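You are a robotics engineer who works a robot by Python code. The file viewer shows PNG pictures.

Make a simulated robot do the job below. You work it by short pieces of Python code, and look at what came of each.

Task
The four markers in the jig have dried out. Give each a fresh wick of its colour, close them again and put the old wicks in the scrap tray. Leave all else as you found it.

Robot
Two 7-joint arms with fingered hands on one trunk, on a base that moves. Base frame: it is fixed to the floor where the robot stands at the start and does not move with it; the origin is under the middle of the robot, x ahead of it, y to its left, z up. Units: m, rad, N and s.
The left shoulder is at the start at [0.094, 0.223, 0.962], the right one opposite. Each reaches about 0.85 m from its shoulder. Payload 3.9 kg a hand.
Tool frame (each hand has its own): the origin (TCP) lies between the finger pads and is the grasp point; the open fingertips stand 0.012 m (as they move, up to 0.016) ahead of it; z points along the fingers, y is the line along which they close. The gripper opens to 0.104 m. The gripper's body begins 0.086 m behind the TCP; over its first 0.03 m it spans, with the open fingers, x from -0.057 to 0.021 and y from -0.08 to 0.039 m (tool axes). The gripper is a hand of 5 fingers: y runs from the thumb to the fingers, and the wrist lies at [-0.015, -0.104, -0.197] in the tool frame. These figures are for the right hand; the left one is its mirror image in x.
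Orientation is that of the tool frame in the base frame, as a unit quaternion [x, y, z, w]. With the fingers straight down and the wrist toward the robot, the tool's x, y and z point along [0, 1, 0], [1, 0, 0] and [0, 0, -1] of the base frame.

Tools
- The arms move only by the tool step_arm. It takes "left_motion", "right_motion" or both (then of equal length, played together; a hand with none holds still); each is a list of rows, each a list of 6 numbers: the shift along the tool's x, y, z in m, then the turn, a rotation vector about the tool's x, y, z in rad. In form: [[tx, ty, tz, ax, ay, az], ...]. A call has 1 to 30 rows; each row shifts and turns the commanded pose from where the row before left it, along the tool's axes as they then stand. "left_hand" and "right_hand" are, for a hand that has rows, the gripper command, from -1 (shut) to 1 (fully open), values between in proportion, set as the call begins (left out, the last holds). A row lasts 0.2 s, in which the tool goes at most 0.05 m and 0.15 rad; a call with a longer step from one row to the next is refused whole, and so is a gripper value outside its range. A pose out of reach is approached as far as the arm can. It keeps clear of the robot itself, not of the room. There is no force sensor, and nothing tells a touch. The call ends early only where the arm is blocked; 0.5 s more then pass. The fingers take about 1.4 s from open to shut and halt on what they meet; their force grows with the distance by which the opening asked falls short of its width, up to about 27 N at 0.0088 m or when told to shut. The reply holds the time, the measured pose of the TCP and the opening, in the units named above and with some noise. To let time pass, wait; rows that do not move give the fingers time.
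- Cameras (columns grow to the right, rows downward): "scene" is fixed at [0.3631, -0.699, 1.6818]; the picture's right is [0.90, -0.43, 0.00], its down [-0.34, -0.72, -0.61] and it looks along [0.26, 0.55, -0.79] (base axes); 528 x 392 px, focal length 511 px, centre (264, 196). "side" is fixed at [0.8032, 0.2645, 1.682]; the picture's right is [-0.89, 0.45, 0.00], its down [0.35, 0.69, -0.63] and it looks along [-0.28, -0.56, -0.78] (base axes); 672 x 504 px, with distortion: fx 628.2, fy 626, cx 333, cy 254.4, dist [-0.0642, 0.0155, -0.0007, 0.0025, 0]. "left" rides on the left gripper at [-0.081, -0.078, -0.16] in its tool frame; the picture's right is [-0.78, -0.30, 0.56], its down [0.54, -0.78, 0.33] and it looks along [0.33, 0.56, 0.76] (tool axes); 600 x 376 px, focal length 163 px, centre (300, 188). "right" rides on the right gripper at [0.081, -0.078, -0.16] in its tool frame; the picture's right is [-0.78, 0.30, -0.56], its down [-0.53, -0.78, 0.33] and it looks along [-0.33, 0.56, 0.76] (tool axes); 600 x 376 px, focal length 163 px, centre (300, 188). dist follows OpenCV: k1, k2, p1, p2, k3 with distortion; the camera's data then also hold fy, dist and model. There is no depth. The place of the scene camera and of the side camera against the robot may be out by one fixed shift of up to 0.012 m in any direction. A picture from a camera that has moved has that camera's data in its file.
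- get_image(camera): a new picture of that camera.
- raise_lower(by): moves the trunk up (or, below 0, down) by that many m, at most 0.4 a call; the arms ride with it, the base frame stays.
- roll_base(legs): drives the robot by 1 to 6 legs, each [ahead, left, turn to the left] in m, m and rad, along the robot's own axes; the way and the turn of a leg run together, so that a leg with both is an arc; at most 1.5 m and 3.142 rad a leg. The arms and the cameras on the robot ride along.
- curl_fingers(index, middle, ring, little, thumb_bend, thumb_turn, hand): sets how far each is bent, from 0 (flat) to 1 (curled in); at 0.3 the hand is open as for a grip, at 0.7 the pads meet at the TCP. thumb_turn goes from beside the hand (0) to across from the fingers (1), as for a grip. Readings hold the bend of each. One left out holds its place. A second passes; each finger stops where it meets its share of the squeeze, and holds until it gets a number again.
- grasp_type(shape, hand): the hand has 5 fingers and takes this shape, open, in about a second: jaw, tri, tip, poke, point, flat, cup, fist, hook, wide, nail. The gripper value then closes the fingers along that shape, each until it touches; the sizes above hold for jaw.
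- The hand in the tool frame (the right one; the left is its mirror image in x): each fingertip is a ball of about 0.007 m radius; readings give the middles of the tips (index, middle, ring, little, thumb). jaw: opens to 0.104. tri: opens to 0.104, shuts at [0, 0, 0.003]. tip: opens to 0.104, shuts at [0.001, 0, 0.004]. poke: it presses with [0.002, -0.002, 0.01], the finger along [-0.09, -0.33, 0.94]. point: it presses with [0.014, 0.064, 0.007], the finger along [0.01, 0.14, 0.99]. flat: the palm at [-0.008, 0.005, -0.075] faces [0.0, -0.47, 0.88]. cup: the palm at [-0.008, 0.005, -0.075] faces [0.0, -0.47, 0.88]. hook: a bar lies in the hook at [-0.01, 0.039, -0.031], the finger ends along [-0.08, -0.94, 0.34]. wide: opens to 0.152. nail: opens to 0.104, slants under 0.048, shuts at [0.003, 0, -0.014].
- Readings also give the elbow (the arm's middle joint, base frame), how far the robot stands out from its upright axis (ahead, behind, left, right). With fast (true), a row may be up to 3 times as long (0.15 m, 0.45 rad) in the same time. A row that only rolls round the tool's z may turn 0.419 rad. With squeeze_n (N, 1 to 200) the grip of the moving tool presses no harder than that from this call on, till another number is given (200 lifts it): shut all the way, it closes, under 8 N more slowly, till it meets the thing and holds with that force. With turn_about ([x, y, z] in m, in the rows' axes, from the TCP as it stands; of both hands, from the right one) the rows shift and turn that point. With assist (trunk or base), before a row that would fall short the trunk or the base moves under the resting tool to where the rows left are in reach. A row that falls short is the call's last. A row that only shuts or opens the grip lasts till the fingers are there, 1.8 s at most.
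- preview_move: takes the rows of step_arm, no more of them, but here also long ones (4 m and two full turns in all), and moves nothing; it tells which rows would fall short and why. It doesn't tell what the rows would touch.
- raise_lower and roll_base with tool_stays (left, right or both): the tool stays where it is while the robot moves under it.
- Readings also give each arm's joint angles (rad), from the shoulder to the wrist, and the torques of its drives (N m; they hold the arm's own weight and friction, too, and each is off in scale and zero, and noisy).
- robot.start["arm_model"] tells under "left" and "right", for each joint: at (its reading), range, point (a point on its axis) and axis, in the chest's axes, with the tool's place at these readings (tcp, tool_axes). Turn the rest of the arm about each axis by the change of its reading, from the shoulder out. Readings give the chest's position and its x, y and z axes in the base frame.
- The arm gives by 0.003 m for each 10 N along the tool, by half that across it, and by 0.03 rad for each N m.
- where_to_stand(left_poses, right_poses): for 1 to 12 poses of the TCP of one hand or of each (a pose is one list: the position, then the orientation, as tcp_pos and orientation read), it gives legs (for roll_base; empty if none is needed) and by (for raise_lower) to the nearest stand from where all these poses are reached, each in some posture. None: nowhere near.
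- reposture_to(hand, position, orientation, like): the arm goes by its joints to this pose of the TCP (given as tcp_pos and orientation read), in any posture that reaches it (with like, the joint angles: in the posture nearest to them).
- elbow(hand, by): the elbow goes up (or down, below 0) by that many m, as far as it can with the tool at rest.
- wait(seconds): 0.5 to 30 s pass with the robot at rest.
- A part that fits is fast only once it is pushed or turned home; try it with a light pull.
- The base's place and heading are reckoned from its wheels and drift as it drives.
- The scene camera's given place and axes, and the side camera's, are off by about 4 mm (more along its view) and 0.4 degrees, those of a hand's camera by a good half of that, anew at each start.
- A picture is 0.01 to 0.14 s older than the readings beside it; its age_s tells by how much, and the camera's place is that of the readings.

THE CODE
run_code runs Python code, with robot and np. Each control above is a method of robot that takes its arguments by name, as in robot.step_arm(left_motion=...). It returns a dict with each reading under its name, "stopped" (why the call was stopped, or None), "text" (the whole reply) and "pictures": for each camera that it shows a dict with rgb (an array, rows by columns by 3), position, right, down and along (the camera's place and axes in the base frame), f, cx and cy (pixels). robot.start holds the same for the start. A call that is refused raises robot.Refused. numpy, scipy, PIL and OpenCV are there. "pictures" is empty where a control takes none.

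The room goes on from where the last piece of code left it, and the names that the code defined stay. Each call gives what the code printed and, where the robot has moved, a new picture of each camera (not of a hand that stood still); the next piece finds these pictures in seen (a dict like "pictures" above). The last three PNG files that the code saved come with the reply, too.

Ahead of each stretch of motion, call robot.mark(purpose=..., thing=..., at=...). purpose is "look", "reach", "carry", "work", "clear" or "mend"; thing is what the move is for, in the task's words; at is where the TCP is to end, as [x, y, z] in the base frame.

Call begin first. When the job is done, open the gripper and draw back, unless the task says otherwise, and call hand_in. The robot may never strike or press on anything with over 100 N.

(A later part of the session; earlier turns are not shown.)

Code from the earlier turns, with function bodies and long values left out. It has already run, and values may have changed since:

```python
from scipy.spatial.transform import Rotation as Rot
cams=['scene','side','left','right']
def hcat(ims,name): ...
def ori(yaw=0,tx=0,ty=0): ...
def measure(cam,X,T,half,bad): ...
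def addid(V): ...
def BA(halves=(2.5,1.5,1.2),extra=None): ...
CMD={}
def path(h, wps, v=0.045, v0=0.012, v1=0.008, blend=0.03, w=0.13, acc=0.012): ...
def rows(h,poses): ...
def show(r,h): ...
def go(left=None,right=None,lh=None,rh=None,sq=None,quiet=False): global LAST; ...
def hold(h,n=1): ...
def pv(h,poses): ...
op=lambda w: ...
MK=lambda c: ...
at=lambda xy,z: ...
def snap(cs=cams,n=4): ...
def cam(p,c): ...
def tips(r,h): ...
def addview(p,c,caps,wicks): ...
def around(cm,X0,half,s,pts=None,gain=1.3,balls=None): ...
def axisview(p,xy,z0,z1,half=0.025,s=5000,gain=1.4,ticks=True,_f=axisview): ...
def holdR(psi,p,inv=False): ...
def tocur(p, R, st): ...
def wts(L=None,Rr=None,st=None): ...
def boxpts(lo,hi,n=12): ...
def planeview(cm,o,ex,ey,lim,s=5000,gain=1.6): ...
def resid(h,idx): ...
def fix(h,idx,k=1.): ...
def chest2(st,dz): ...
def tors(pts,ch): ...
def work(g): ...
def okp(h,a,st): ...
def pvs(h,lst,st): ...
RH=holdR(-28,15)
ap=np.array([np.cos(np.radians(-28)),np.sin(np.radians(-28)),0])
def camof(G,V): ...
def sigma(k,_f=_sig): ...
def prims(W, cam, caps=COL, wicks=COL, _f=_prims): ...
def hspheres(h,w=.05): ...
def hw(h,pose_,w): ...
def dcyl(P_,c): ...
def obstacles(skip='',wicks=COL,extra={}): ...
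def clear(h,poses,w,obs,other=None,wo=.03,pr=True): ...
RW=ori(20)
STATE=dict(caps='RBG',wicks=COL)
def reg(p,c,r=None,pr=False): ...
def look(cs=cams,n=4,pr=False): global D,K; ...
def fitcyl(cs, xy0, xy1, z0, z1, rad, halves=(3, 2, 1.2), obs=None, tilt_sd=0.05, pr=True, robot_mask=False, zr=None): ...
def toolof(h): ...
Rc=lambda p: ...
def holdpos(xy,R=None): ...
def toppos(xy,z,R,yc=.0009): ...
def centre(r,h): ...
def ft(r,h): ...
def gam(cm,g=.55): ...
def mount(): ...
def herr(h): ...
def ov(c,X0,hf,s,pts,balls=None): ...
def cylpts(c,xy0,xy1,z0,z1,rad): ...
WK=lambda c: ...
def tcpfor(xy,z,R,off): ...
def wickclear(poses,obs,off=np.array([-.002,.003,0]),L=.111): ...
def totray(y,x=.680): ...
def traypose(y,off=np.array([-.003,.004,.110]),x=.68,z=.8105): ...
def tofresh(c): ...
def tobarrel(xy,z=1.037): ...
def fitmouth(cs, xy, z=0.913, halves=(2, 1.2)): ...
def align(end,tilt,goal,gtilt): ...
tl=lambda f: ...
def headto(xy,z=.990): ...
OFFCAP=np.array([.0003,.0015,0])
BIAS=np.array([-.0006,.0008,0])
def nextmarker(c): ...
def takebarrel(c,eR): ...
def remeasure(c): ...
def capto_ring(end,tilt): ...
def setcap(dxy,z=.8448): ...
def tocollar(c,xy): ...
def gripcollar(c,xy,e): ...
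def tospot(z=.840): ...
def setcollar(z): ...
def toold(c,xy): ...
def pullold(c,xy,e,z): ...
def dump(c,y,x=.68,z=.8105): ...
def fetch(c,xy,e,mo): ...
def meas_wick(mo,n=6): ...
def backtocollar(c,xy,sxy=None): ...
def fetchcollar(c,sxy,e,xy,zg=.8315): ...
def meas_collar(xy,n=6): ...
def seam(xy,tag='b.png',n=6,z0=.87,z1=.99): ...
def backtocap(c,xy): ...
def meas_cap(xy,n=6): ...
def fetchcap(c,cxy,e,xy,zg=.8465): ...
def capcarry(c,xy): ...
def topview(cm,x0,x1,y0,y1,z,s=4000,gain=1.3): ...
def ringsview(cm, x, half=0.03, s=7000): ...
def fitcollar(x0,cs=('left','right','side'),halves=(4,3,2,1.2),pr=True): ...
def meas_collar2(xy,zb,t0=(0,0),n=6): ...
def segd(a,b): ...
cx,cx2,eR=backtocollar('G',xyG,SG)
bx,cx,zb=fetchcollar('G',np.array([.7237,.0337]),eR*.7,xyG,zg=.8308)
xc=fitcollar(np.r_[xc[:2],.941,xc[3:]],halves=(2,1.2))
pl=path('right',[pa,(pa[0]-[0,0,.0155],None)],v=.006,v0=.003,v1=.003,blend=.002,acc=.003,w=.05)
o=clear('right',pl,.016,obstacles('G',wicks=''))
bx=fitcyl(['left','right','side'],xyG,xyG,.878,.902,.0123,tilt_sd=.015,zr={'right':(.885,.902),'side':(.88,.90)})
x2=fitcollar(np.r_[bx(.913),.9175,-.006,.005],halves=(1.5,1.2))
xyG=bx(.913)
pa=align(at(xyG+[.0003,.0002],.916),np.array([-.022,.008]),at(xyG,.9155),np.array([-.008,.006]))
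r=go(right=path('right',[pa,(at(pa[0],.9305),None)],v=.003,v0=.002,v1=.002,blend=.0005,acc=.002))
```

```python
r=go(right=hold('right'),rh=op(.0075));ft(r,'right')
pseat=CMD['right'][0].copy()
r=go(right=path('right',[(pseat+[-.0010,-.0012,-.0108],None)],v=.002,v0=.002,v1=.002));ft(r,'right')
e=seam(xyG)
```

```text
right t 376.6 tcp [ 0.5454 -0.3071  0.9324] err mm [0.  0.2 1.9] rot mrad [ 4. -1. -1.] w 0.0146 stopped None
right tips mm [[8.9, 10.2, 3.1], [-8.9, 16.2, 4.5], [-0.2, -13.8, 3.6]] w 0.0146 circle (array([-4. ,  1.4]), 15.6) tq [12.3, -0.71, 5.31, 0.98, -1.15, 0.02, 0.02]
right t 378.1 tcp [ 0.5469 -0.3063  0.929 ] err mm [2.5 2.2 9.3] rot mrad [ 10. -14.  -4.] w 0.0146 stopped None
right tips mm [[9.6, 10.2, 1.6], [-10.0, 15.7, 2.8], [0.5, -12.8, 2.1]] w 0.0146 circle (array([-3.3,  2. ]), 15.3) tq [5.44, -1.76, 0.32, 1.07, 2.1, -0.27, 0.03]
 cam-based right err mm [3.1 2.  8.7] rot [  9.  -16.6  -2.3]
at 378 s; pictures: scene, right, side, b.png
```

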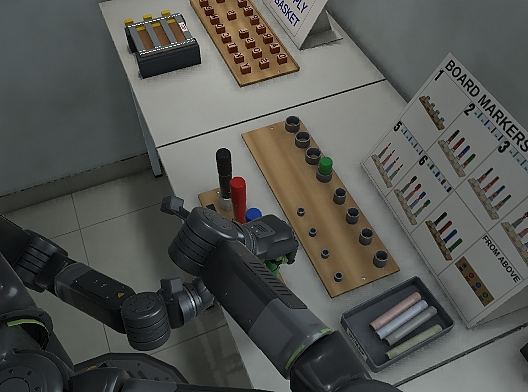

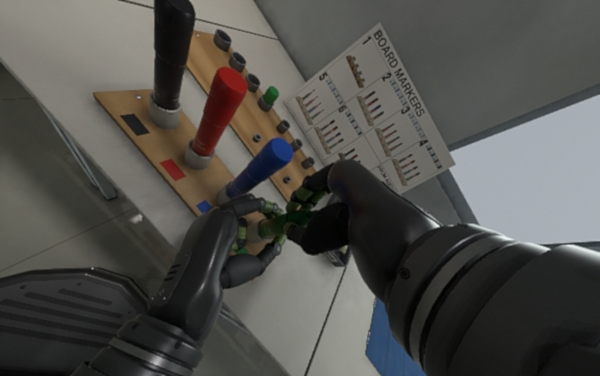

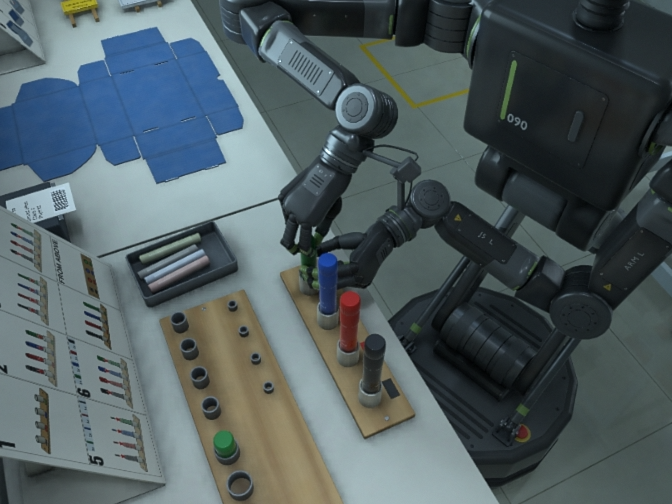

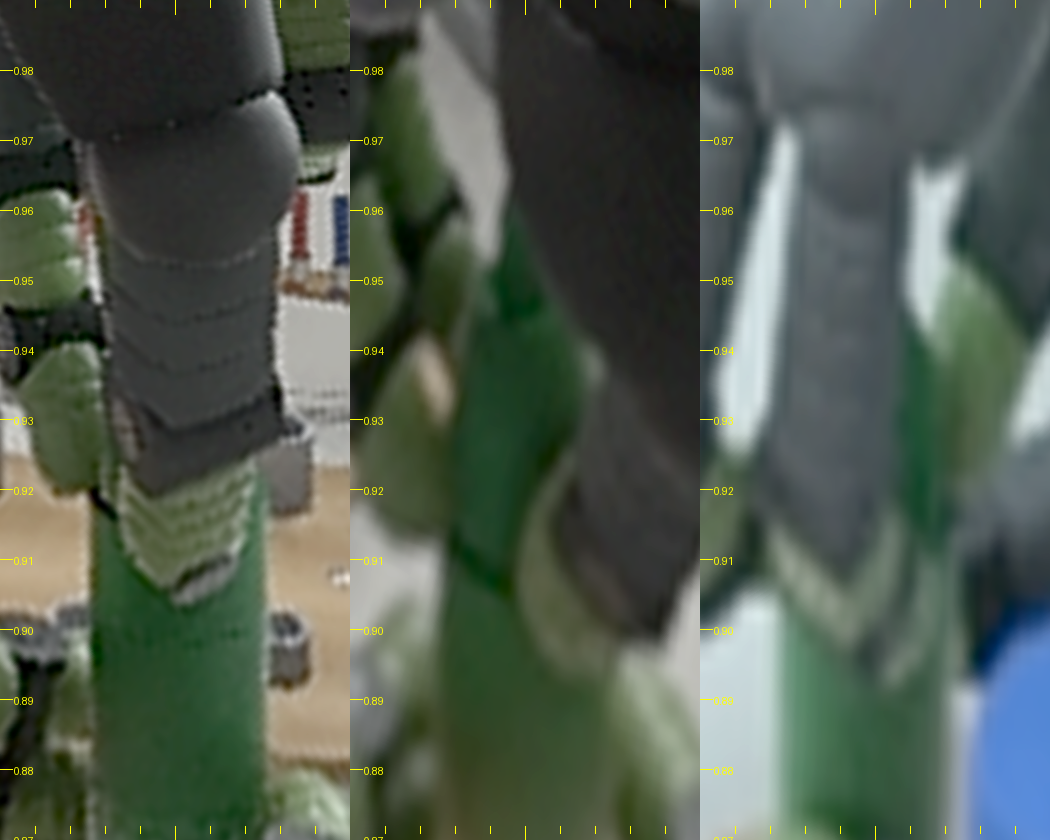

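```python
robot.mark(purpose="work",thing="collar of the green marker, light pull to check",at=at(pseat,.9335).tolist())
r=go(right=path('right',[(at(pseat,.9335),None)],v=.003,v0=.003,v1=.0015,acc=.002));ft(r,'right')
e=seam(xyG);herr('left')
```

```text
right t 379.5 tcp [ 0.5451 -0.3067  0.9337] err mm [-0.3  0.6  0.2] rot mrad [ 3. -2. -5.] w 0.0137 stopped None
right tips mm [[8.3, 11.1, 2.5], [-8.4, 16.8, 3.5], [0.5, -12.8, 2.1]] w 0.0137 circle (array([-4.1,  1.9]), 15.5) tq [13.85, -0.76, 6.6, 1.0, -1.63, -0.21, 0.04]
 cam-based right err mm [ 1.  -0.  -0.7] rot [ 4.2 -3.3 -3.6]
 cam-based left err mm [2.4 0.7 1.1] rot [ 0.7 -8.3 -0.6]
at 380 s; pictures: scene, right, side, b.png
```

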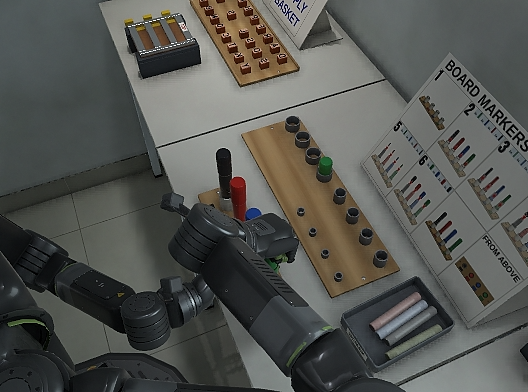

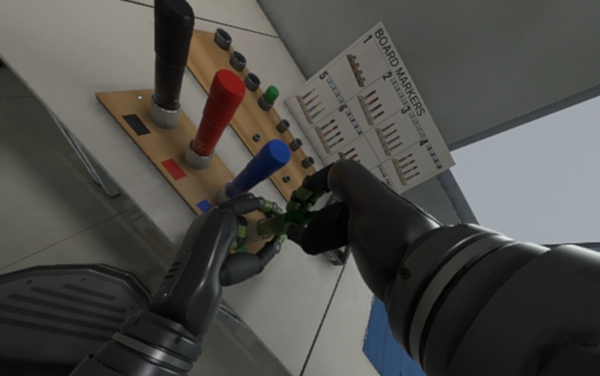

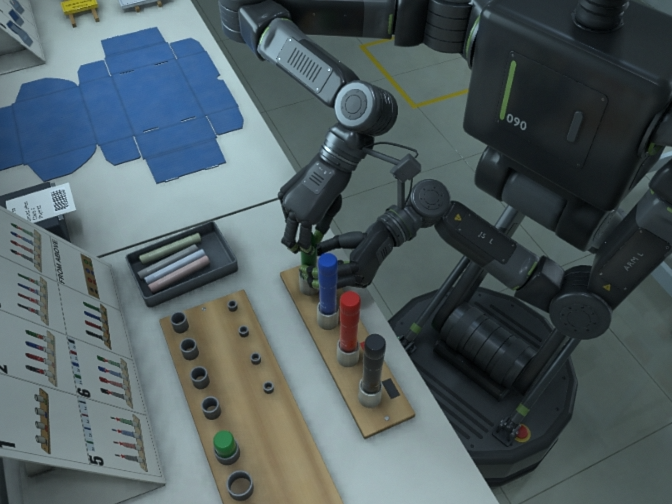

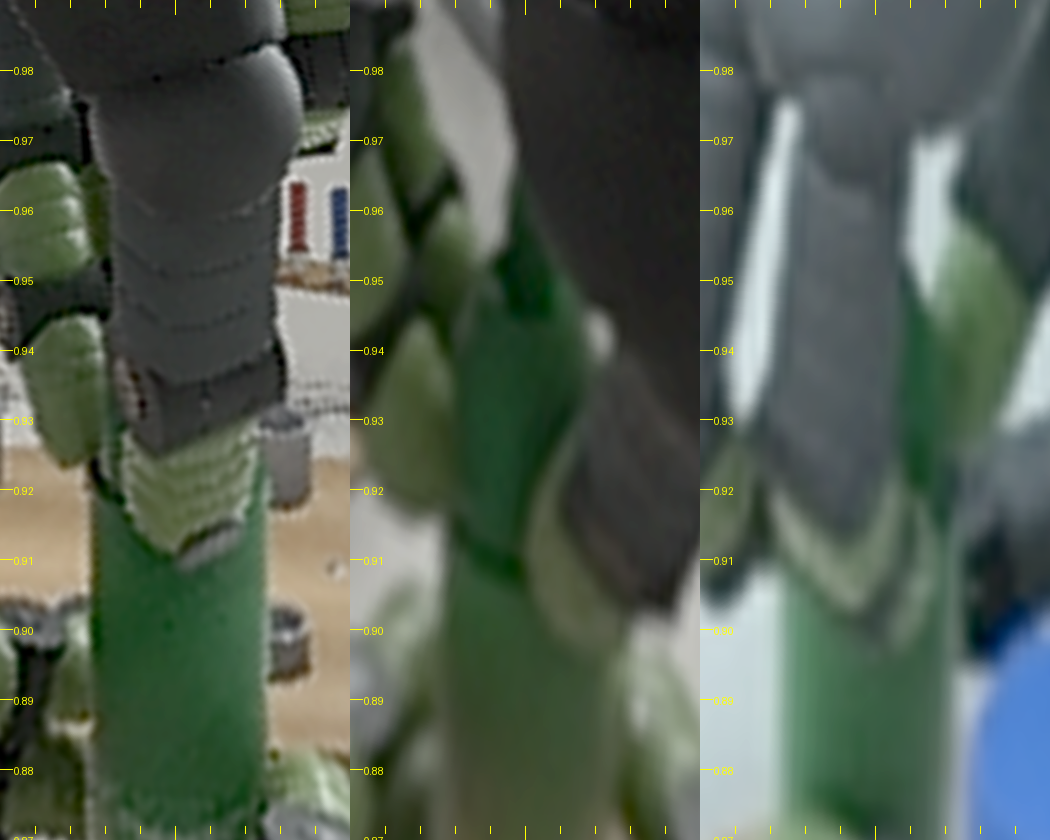

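```python
cx,eR=backtocap('G',xyG)
```

```text
right t 381.2 tcp [ 0.5461 -0.3071  0.9343] err mm [0.7 0.2 0.8] rot mrad [ 6. -2. -0.] w 0.0438 stopped None
right 13 rows; clearance mm [('old', 9, 0), ('markerB', 32, 0), ('hand', 39, 0), ('table', 60, 12)]
right t 385.1 tcp [ 0.7832 -0.101   0.8823] err mm [ 1.8 -0.5  2.3] rot mrad [ 1.  2. -4.] w 0.0438 stopped None
 cam-based right err mm [1.8 0.2 0.5] rot [ 1.9  1.  -3.2]
axis z0.838 [ 0.7827 -0.1001] z0.856 [ 0.7825 -0.1002] r 0.0137 tilt mrad [-9. -7.] sd [0.4 0.5 0.4 0.5] {'right': (12, 0.1), 'side': (12, 0.09), 'scene': (0, None)}
at 385 s; pictures: scene, right, side, a.png, b.png
```

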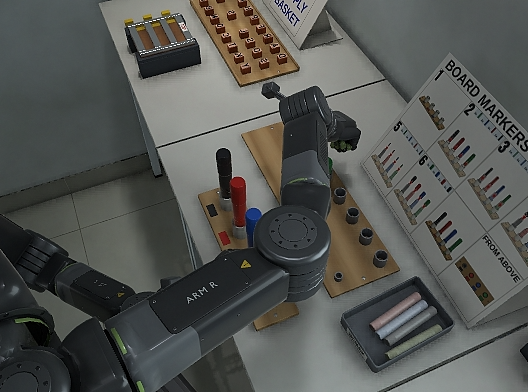

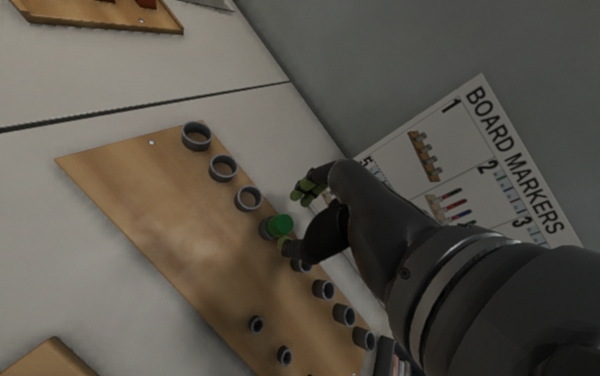

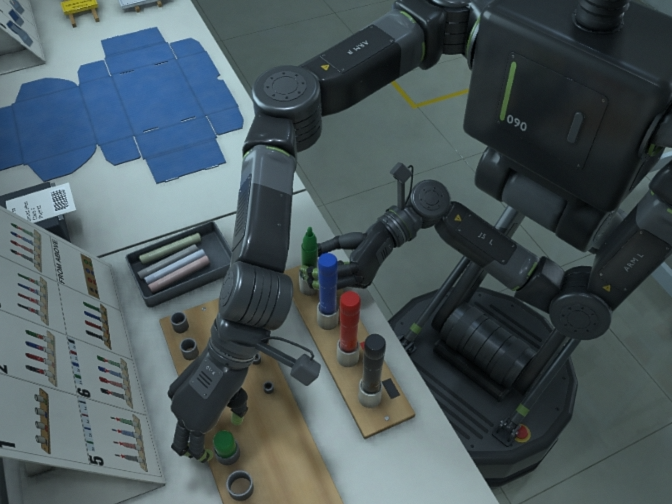

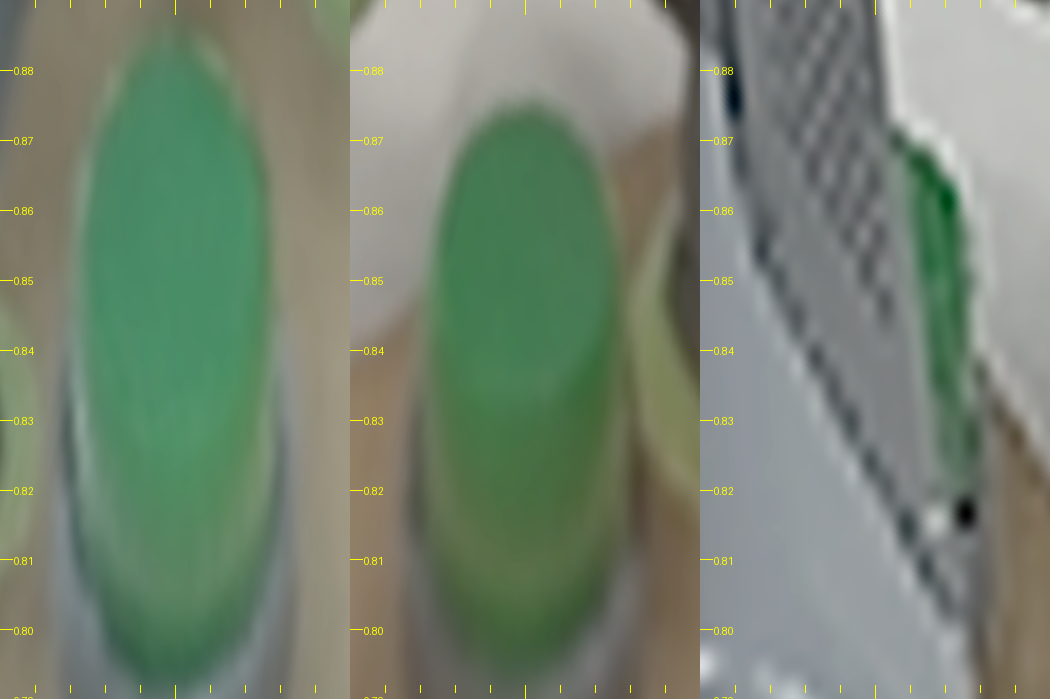

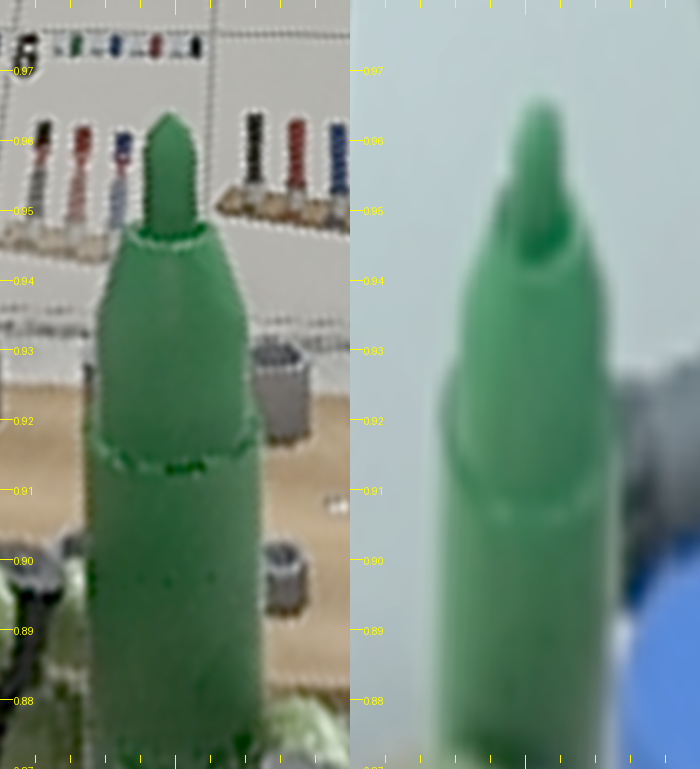

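```python
xyG=np.array([.5502,-.3079])
bx,cx,zb=fetchcap('G',cx(.85),eR*.7,xyG)
```

```text
right t 386.0 tcp [ 0.7801 -0.1005  0.8472] err mm [0.1 0.6 0.7] rot mrad [ 0.  0. -1.] w 0.0438 stopped None
right t 387.2 tcp [ 0.78   -0.1004  0.8477] err mm [0.  0.7 1.2] rot mrad [ 1.  2. -1.] w 0.0217 stopped None
right tips mm [[9.3, 16.1, 3.2], [-9.1, 18.7, 2.4], [1.2, -16.8, 1.8]] w 0.0217 circle (array([-2.2,  1.5]), 18.6) tq [20.95, -0.45, 4.87, 0.59, -0.87, -0.51, -0.03]
right 15 rows; clearance mm [('table', 35, 0), ('old', 39, 14), ('markerB', 54, 14), ('markerR', 83, 0)]
  wick clearance [('old', 4, 14), ('markerB', 45, 11), ('markerR', 101, 9)]
right t 391.5 tcp [ 0.5493 -0.3088  1.0148] err mm [ 1.2 -0.1  1.8] rot mrad [ 1.  2. -4.] w 0.0193 stopped None
right tips mm [[8.5, 14.8, 4.4], [-9.8, 17.9, 4.4], [-1.1, -19.1, 2.7]] w 0.0193 circle (array([-3.4, -0.1]), 19.1) tq [11.33, -2.95, 5.29, -0.3, -1.2, -0.27, -0.04]
 cam-based right err mm [ 1.  -0.4  1.2] rot [-1.   1.3 -2.7]
axis z0.885 [ 0.5504 -0.309 ] z0.915 [ 0.5502 -0.3087] r 0.0125 tilt mrad [-6. 11.] sd [0.3 0.2 0.3 0.2] {'left': (23, 0.12), 'right': (12, 0.13), 'side': (24, 0.23)}
axis z0.975 [ 0.5506 -0.3094] z1.015 [ 0.5517 -0.3096] r 0.0137 tilt mrad [27. -6.] sd [0.3 0.1 0.4 0.4] {'left': (24, 0.11), 'right': (14, 0.14), 'side': (17, 0.06)}
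bottom z~0.9727 off mm [ 0.5 -0.8] tool says [ 0.5503 -0.3083  0.9727]
at 392 s; pictures: scene, right, side, b.png
```

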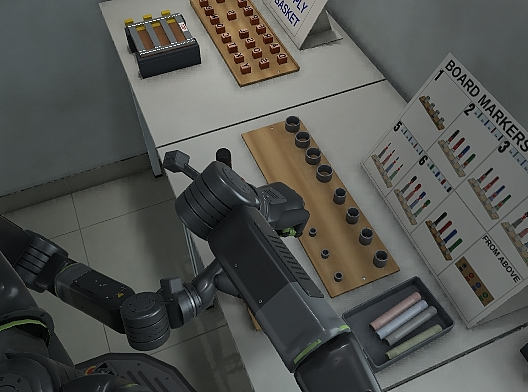

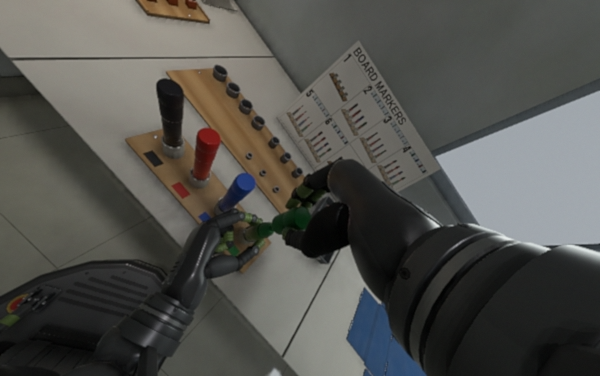

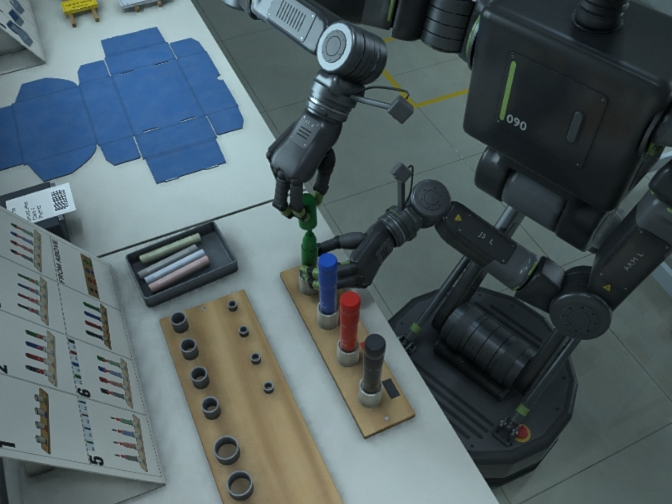

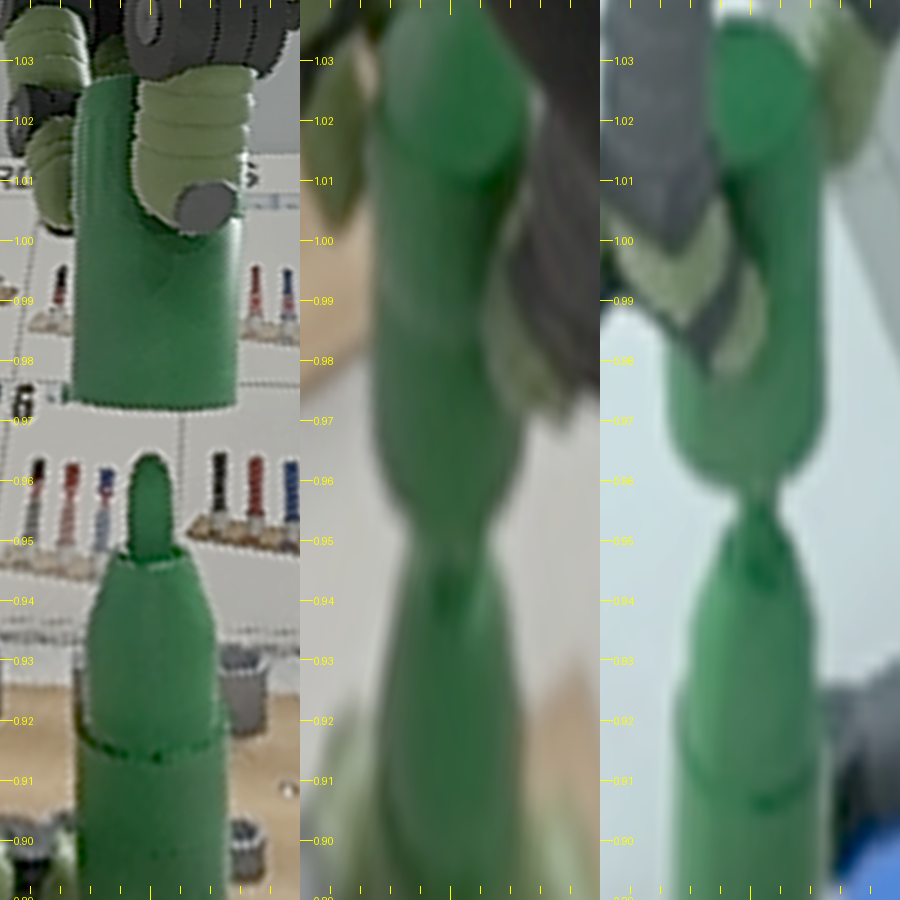

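```python
xyG=bx(.925)
pa=align(at(cx(.9733),.9733),tl(cx),at(xyG-[.0002,.0001],.962),np.array([-.006,.006]));print(pa[0],CMD['right'][0])
robot.mark(purpose="work",thing="cap of the green marker, pressed home",at=at(pa[0],.953).tolist())
r=go(right=path('right',[pa,(pa[0]-[0,0,.0412],None)],v=.012,v0=.004,v1=.002,acc=.003,blend=.003));ft(r,'right')
e=seam(xyG,tag='a.png',z0=.88,z1=1.0,n=4)
if e[2]<.0022:
    pseat=CMD['right'][0].copy()
    r=go(right=hold('right'),rh=op(.0143));ft(r,'right')
    r=go(right=path('right',[(pseat+[-.0008,-.0007,-.009],None)],v=.002,v0=.002,v1=.002));ft(r,'right')
    e=seam(xyG,z0=.88,z1=1.0)
```

```text
[ 0.5462 -0.3075  1.0016] [ 0.5481 -0.3087  1.013 ]
right t 393.5 tcp [ 0.5465 -0.3074  0.9627] err mm [0.3 0.1 2.3] rot mrad [ 5. -1. -2.] w 0.0218 stopped None
right tips mm [[8.0, 14.9, 2.8], [-7.8, 18.1, 4.3], [-1.1, -19.1, 2.7]] w 0.0218 circle (array([-3.3, -0.3]), 18.9) tq [11.09, -1.8, 4.84, 0.45, -0.87, -0.02, -0.03]
 cam-based right err mm [1.1 0.1 0.7] rot [ 7.1 -0.1 -2. ]
right t 394.2 tcp [ 0.5465 -0.3076  0.9627] err mm [ 0.3 -0.1  2.3] rot mrad [ 5. -1. -2.] w 0.0201 stopped None
right tips mm [[8.5, 14.4, 3.1], [-8.9, 17.7, 3.7], [-1.1, -18.3, 3.3]] w 0.0201 circle (array([-3.2,  0.1]), 18.5) tq [11.12, -1.84, 4.77, 0.33, -0.89, -0.07, 0.0]
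right t 395.8 tcp [ 0.5452 -0.3065  0.9599] err mm [-0.2  1.7  8.5] rot mrad [10. -9. -4.] w 0.0201 stopped None
right tips mm [[8.5, 14.4, 3.1], [-8.9, 17.7, 3.7], [-1.1, -18.3, 3.3]] w 0.0201 circle (array([-3.2,  0.1]), 18.5) tq [6.61, -0.57, 1.08, 0.84, 1.25, 0.18, -0.14]
 cam-based right err mm [1.3 0.9 7.3] rot [ 8.4 -9.1 -1.5]
at 396 s; pictures: scene, right, side, a.png, b.png
```

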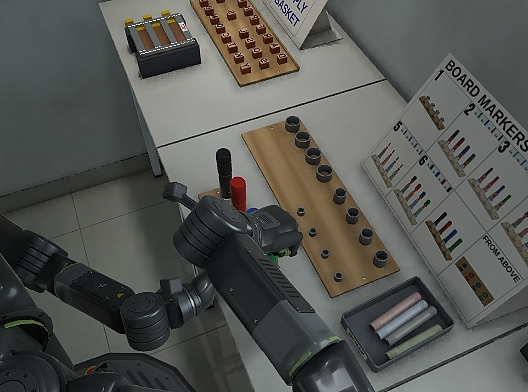

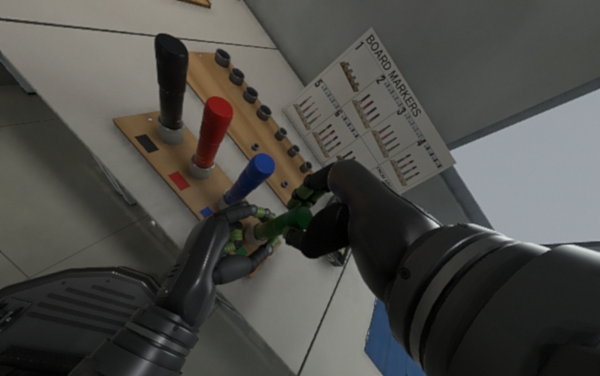

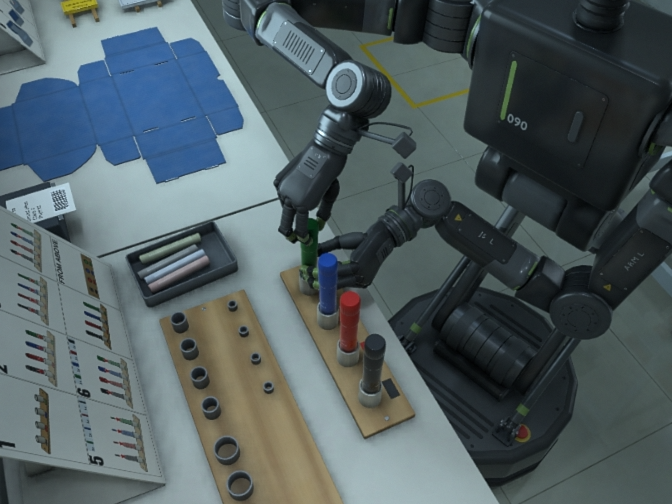

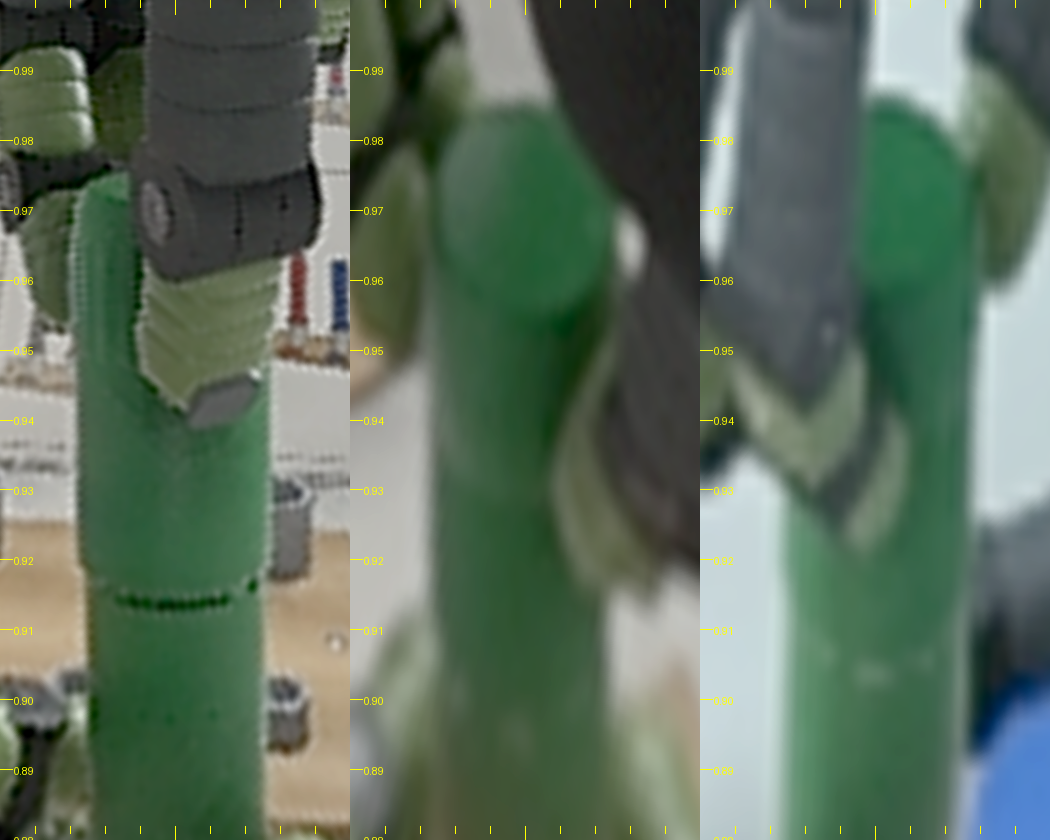

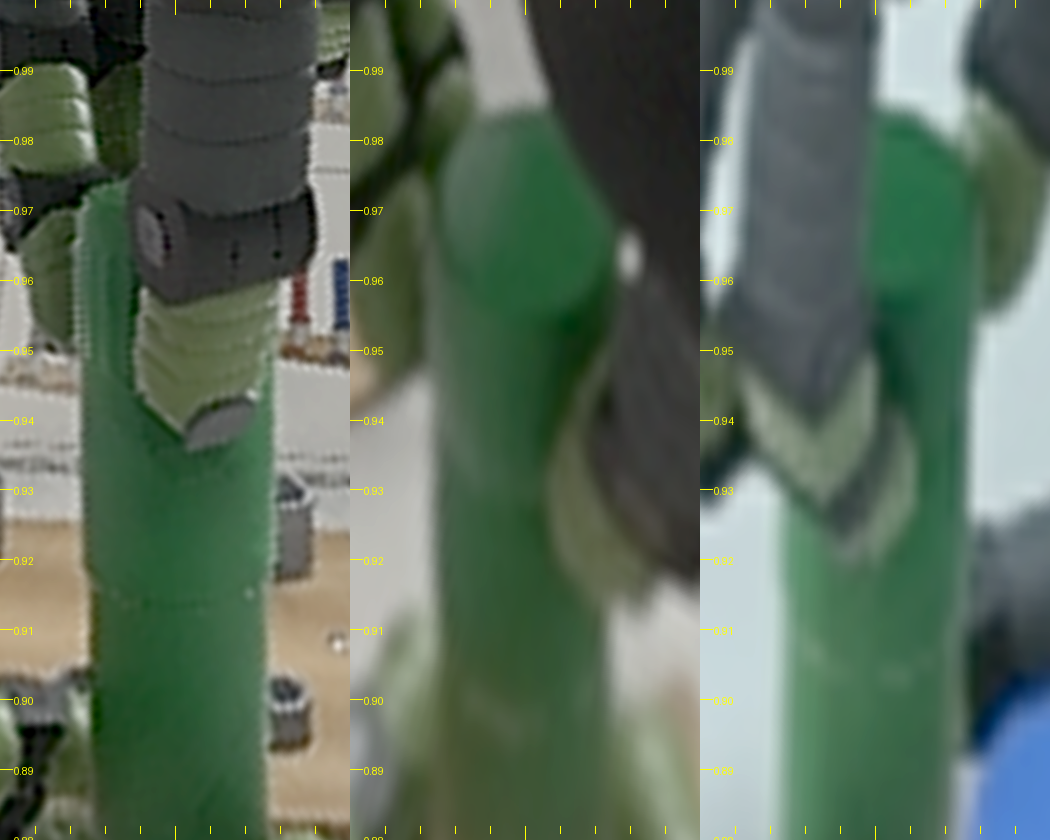

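```python
robot.mark(purpose="work",thing="cap of the green marker, light pull to check",at=at(pseat,.961).tolist())
r=go(right=path('right',[(at(pseat,.9610),None)],v=.003,v0=.003,v1=.0015));ft(r,'right')
e=seam(xyG,z0=.88,z1=1.0);herr('left')
```

```text
right t 397.1 tcp [ 0.5467 -0.3077  0.959 ] err mm [ 0.5 -0.2 -2. ] rot mrad [ 2.  1. -2.] w 0.0196 stopped None
right tips mm [[8.5, 14.4, 3.1], [-9.4, 17.8, 4.5], [-1.1, -18.3, 3.3]] w 0.0196 circle (array([-3.5,  0.2]), 18.6) tq [11.95, -1.92, 5.61, 0.24, -1.51, -0.16, 0.02]
 cam-based right err mm [ 0.9  0.3 -0.7] rot [ 4.5 -0.1 -1.6]
 cam-based left err mm [ 2.   1.  -1.5] rot [ 3.7 -5.  -2.1]
at 397 s; pictures: scene, side, b.png
```

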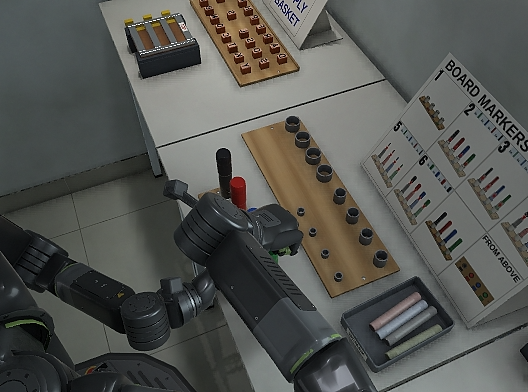

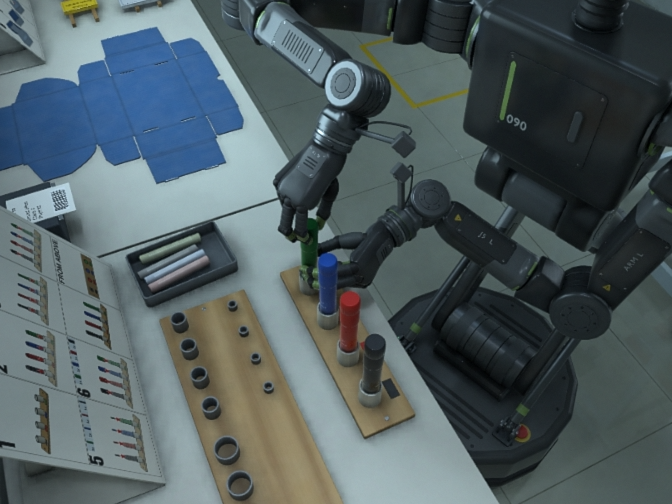

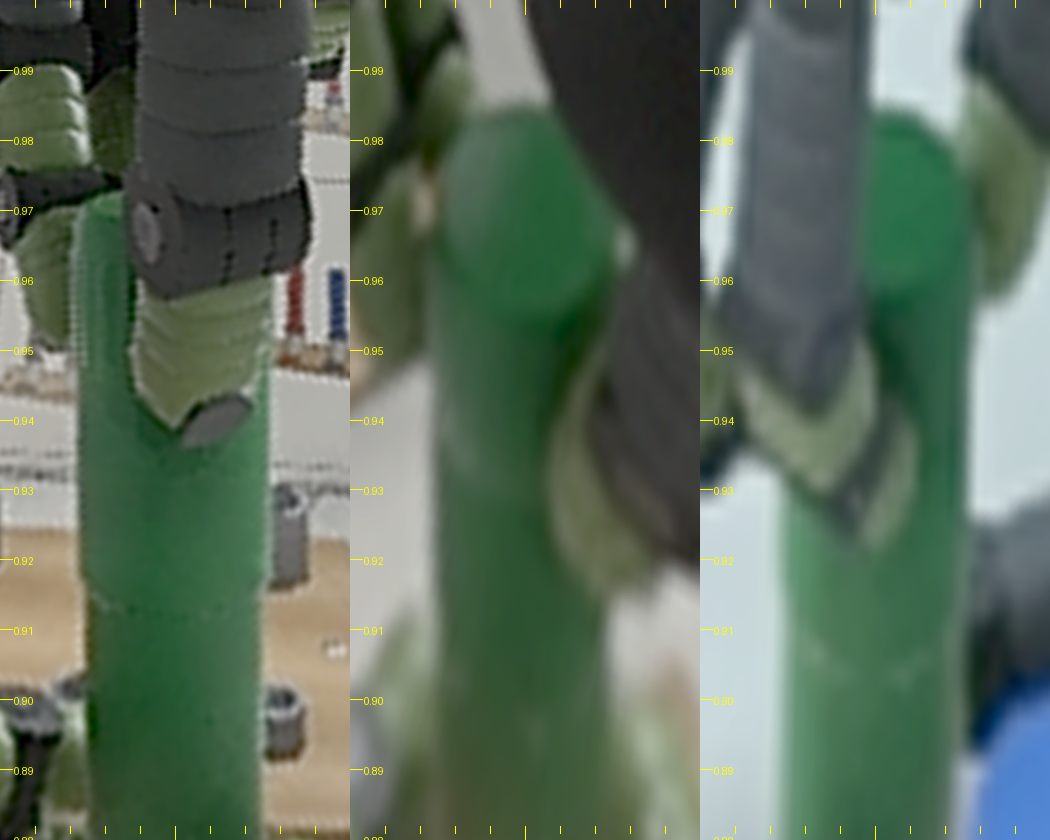

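```python
RK0=ori(4);print(np.round(Rot.from_matrix(RW@RK0.T).as_rotvec(),3))
pL=CMD['left'][0];pR=CMD['right'][0];HOLD0=np.array([-.0034,-.0012,.8769]);tL=at(MK('K'),0)+HOLD0;tR=tcpfor(MK('K'),.992,RK0,OFFCAP)-BIAS
a=path('left',[(pL-.06*ap,RH),(tL-.06*ap,RH),(tL-.03*ap,RH)],v=.035,v0=.008,blend=.02,acc=.008)
b=path('right',[(at(pR,1.012),RW),(at(tR,1.012),RK0),(tR,RK0)],v=.035,v0=.008,blend=.02,acc=.008)
o1=clear('left',a[1:],.038,obstacles(wicks=''),b[1:],.044);o2=clear('right',b[1:],.044,obstacles(wicks=''),a[1:],.038)
pv('left',a);pv('right',b)
assert o1[0][1]>=4 and o2[0][1]>=4
robot.mark(purpose="clear",thing="green marker",at=at(pR,1.01).tolist())
r=go(left=hold('left'),right=hold('right'),lh=op(.038),rh=op(.044))
robot.mark(purpose="reach",thing="black marker, to check its fit with a light pull",at=at(tR,.96).tolist())
r=go(left=a,right=b)
STATE['caps']='KRBG'
look(n=8);eR=herr('right');eL=herr('left')
AX={c:fitcyl(cams,MK(c),MK(c),.92,.965,.0137,robot_mask=True,tilt_sd=.01) for c in 'KRBG'}
hcat([axisview(gam(K['left']),AX[c](.92),.83,.99,half=.025,s=6000,gain=1.3) for c in 'KRBG'],'b.png')
```

```text
[0.    0.    0.279]
left 11 rows; clearance mm [('markerG', 12, 0), ('markerK', 14, 10), ('markerB', 14, 0), ('markerR', 21, 4)]
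right 10 rows; clearance mm [('markerG', 13, 0), ('markerK', 16, 9), ('markerB', 31, 2), ('markerR', 33, 5)]
every row is in reach
left fingertips at the last pose, as now bent (base frame): [[0.545, -0.058, 0.884], [0.541, -0.055, 0.867], [0.47, -0.043, 0.869], [0.462, -0.04, 0.859], [0.526, -0.087, 0.876]]
every row is in reach
right fingertips at the last pose, as now bent (base frame): [[0.574, -0.076, 0.99], [0.579, -0.093, 0.989], [0.559, -0.111, 1.059], [0.557, -0.122, 1.063], [0.543, -0.087, 0.99]]
left t 398.9 tcp [ 0.5484 -0.3133  0.8755] err mm [-1.5 -2.1 -1.4] rot mrad [ 0. -4. -4.] w 0.0384 stopped None
right t 398.9 tcp [ 0.5452 -0.3085  0.9621] err mm [-1.  -1.   1.1] rot mrad [ 8. -1. -1.] w 0.0453 stopped None
left t 402.6 tcp [ 0.5311 -0.0692  0.8764] err mm [ 0.1  1.6 -0.5] rot mrad [-1. -3. -2.] w 0.0389 stopped None
right t 402.6 tcp [ 0.5605 -0.0841  0.9934] err mm [0.5 0.7 1.4] rot mrad [ 3.  6. -0.] w 0.0454 stopped None
 cam-based right err mm [0.4 0.7 0.2] rot [ 1.1  2.9 -0.2]
 cam-based left err mm [ 0.8  2.1 -1.6] rot [-3.4 -3.4 -1.4]
axis z0.920 [ 0.5612 -0.0836] z0.965 [ 0.5611 -0.0836] r 0.0136 tilt mrad [-4.  0.] sd [0.3 0.2 0.3 0.2] {'scene': (0, None), 'side': (13, 0.12), 'left': (24, 0.13), 'right': (16, 0.13)}
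axis z0.920 [ 0.5597 -0.1591] z0.965 [ 0.5597 -0.1588] r 0.0138 tilt mrad [1. 6.] sd [0.4 0.2 0.4 0.2] {'scene': (0, None), 'side': (4, 0.1), 'left': (24, 0.18), 'right': (0, None)}
axis z0.920 [ 0.5559 -0.2333] z0.965 [ 0.5559 -0.2332] r 0.0140 tilt mrad [-1.  2.] sd [0.3 0.3 0.2 0.2] {'scene': (0, None), 'side': (21, 0.22), 'left': (24, 0.39), 'right': (1, 0.96)}
axis z0.920 [ 0.553  -0.3089] z0.965 [ 0.553  -0.3089] r 0.0137 tilt mrad [0. 0.] sd [3.4 7.8 3.4 7.8] {'scene': (0, None), 'side': (24, 0.15), 'left': (0, None), 'right': (0, None)}
at 403 s; pictures: scene, right, left, side, b.png
```

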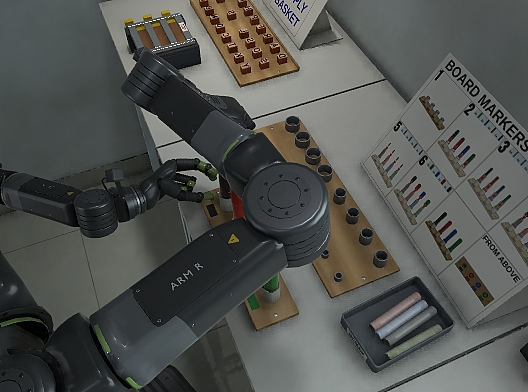

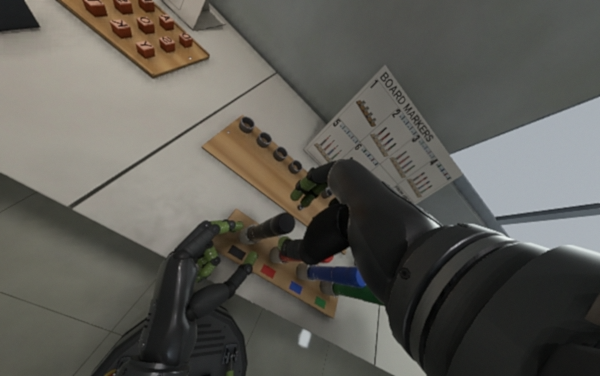

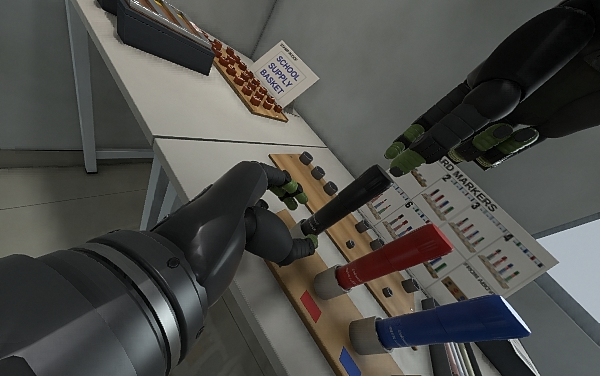

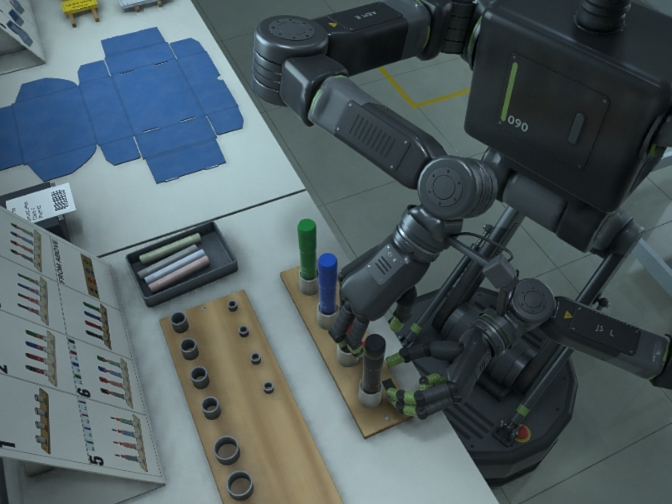

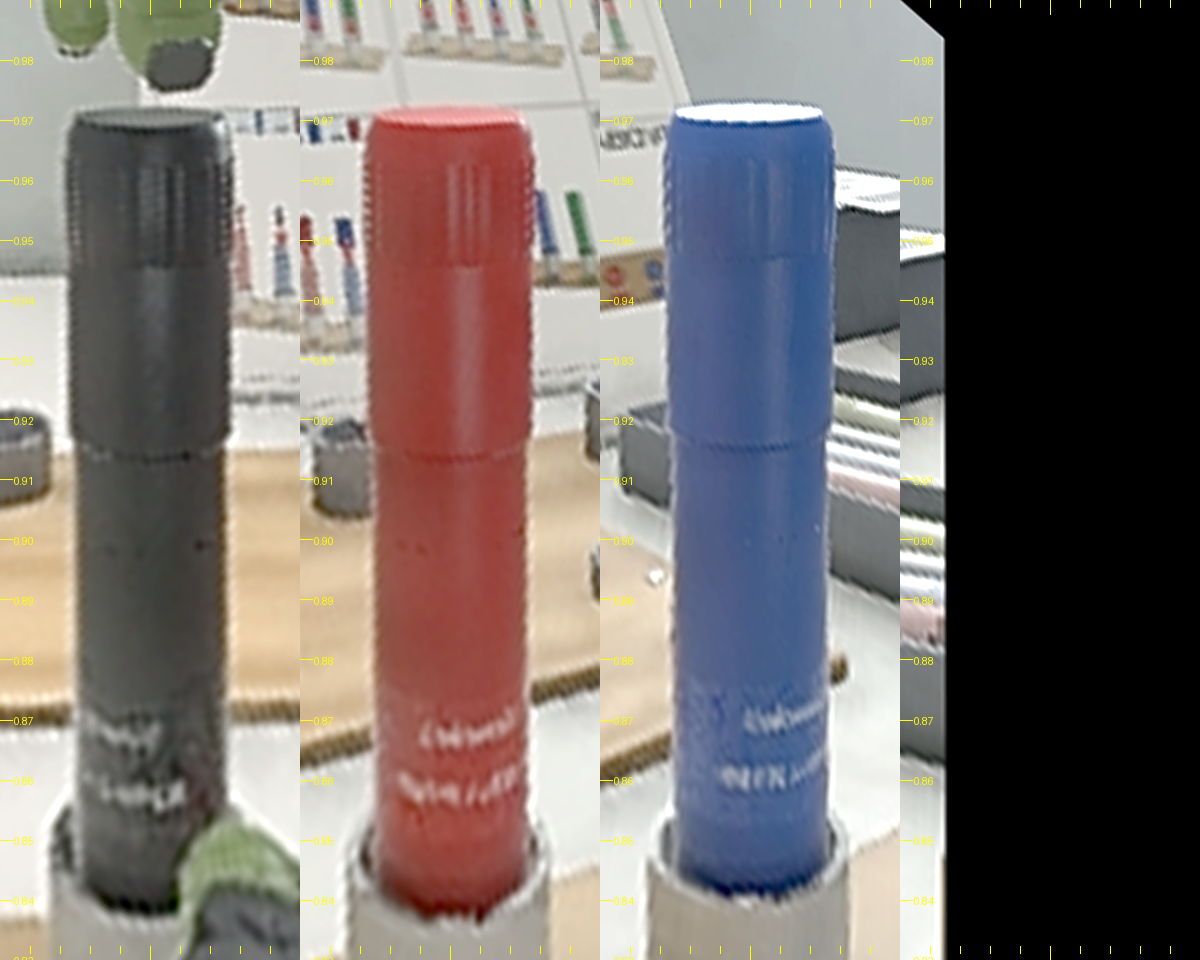

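```python
HOLD0=np.array([-.0028,-.0026,.8769]);c='K'
r=go(left=path('left',[(at(MK(c),0)+HOLD0,RH)],v=.012),right=path('right',[(tcpfor(MK(c)+[-.001,.0005],.960,RK0,OFFCAP)-eR*[1,1,0],RK0)],v=.015))
r=go(left=hold('left'),lh=op(.018));ft(r,'left')
STATE['caps']='RBG'
look(['left','right','side'],n=6);e=herr('right');herr('left')
ax=fitcyl(['left','right','side'],MK(c),MK(c),.92,.96,.0137,zr={'left':(.918,.932),'side':(.925,.96),'right':(.925,.96)},tilt_sd=.015)
d=ax(.957)-(toolof('right')[0]+RK0@OFFCAP)[:2];print('cap - aim mm',d*1e3)
hcat([axisview(gam(K[k]),MK(c),.86,1.0,half=.025,s=6000,gain=1.3) for k in('left','right','side')],'b.png')
```

```text
left t 403.6 tcp [ 0.5587 -0.0857  0.8768] err mm [ 0.6  0.5 -0.1] rot mrad [-1. -4. -3.] w 0.0389 stopped None
right t 403.6 tcp [ 0.5596 -0.085   0.9607] err mm [ 1.5 -0.8  0.7] rot mrad [-0.  3. -3.] w 0.0454 stopped None
left t 405.0 tcp [ 0.5587 -0.0858  0.877 ] err mm [0.6 0.4 0.1] rot mrad [ 2. -5. -3.] w 0.0209 stopped None
left tips mm [[-9.6, 16.0, 2.8], [8.7, 18.5, 2.8], [-0.5, -17.2, 2.4]] w 0.0209 circle  tq [5.96, 0.97, 4.25, 4.28, -1.15, 0.39, 0.05]
 cam-based right err mm [0.4 0.4 0.7] rot [ 1.   3.  -0.7]
 cam-based left err mm [1.1 1.7 0.6] rot [-1.4 -3.  -2. ]
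axis z0.920 [ 0.559  -0.0828] z0.960 [ 0.5587 -0.0824] r 0.0133 tilt mrad [-6. 10.] sd [0.3 0.1 0.2 0.2] {'left': (23, 0.38), 'right': (24, 0.2), 'side': (21, 0.28)}
cap - aim mm [-1.1484  0.9128]
at 405 s; pictures: scene, right, left, side, b.png
```

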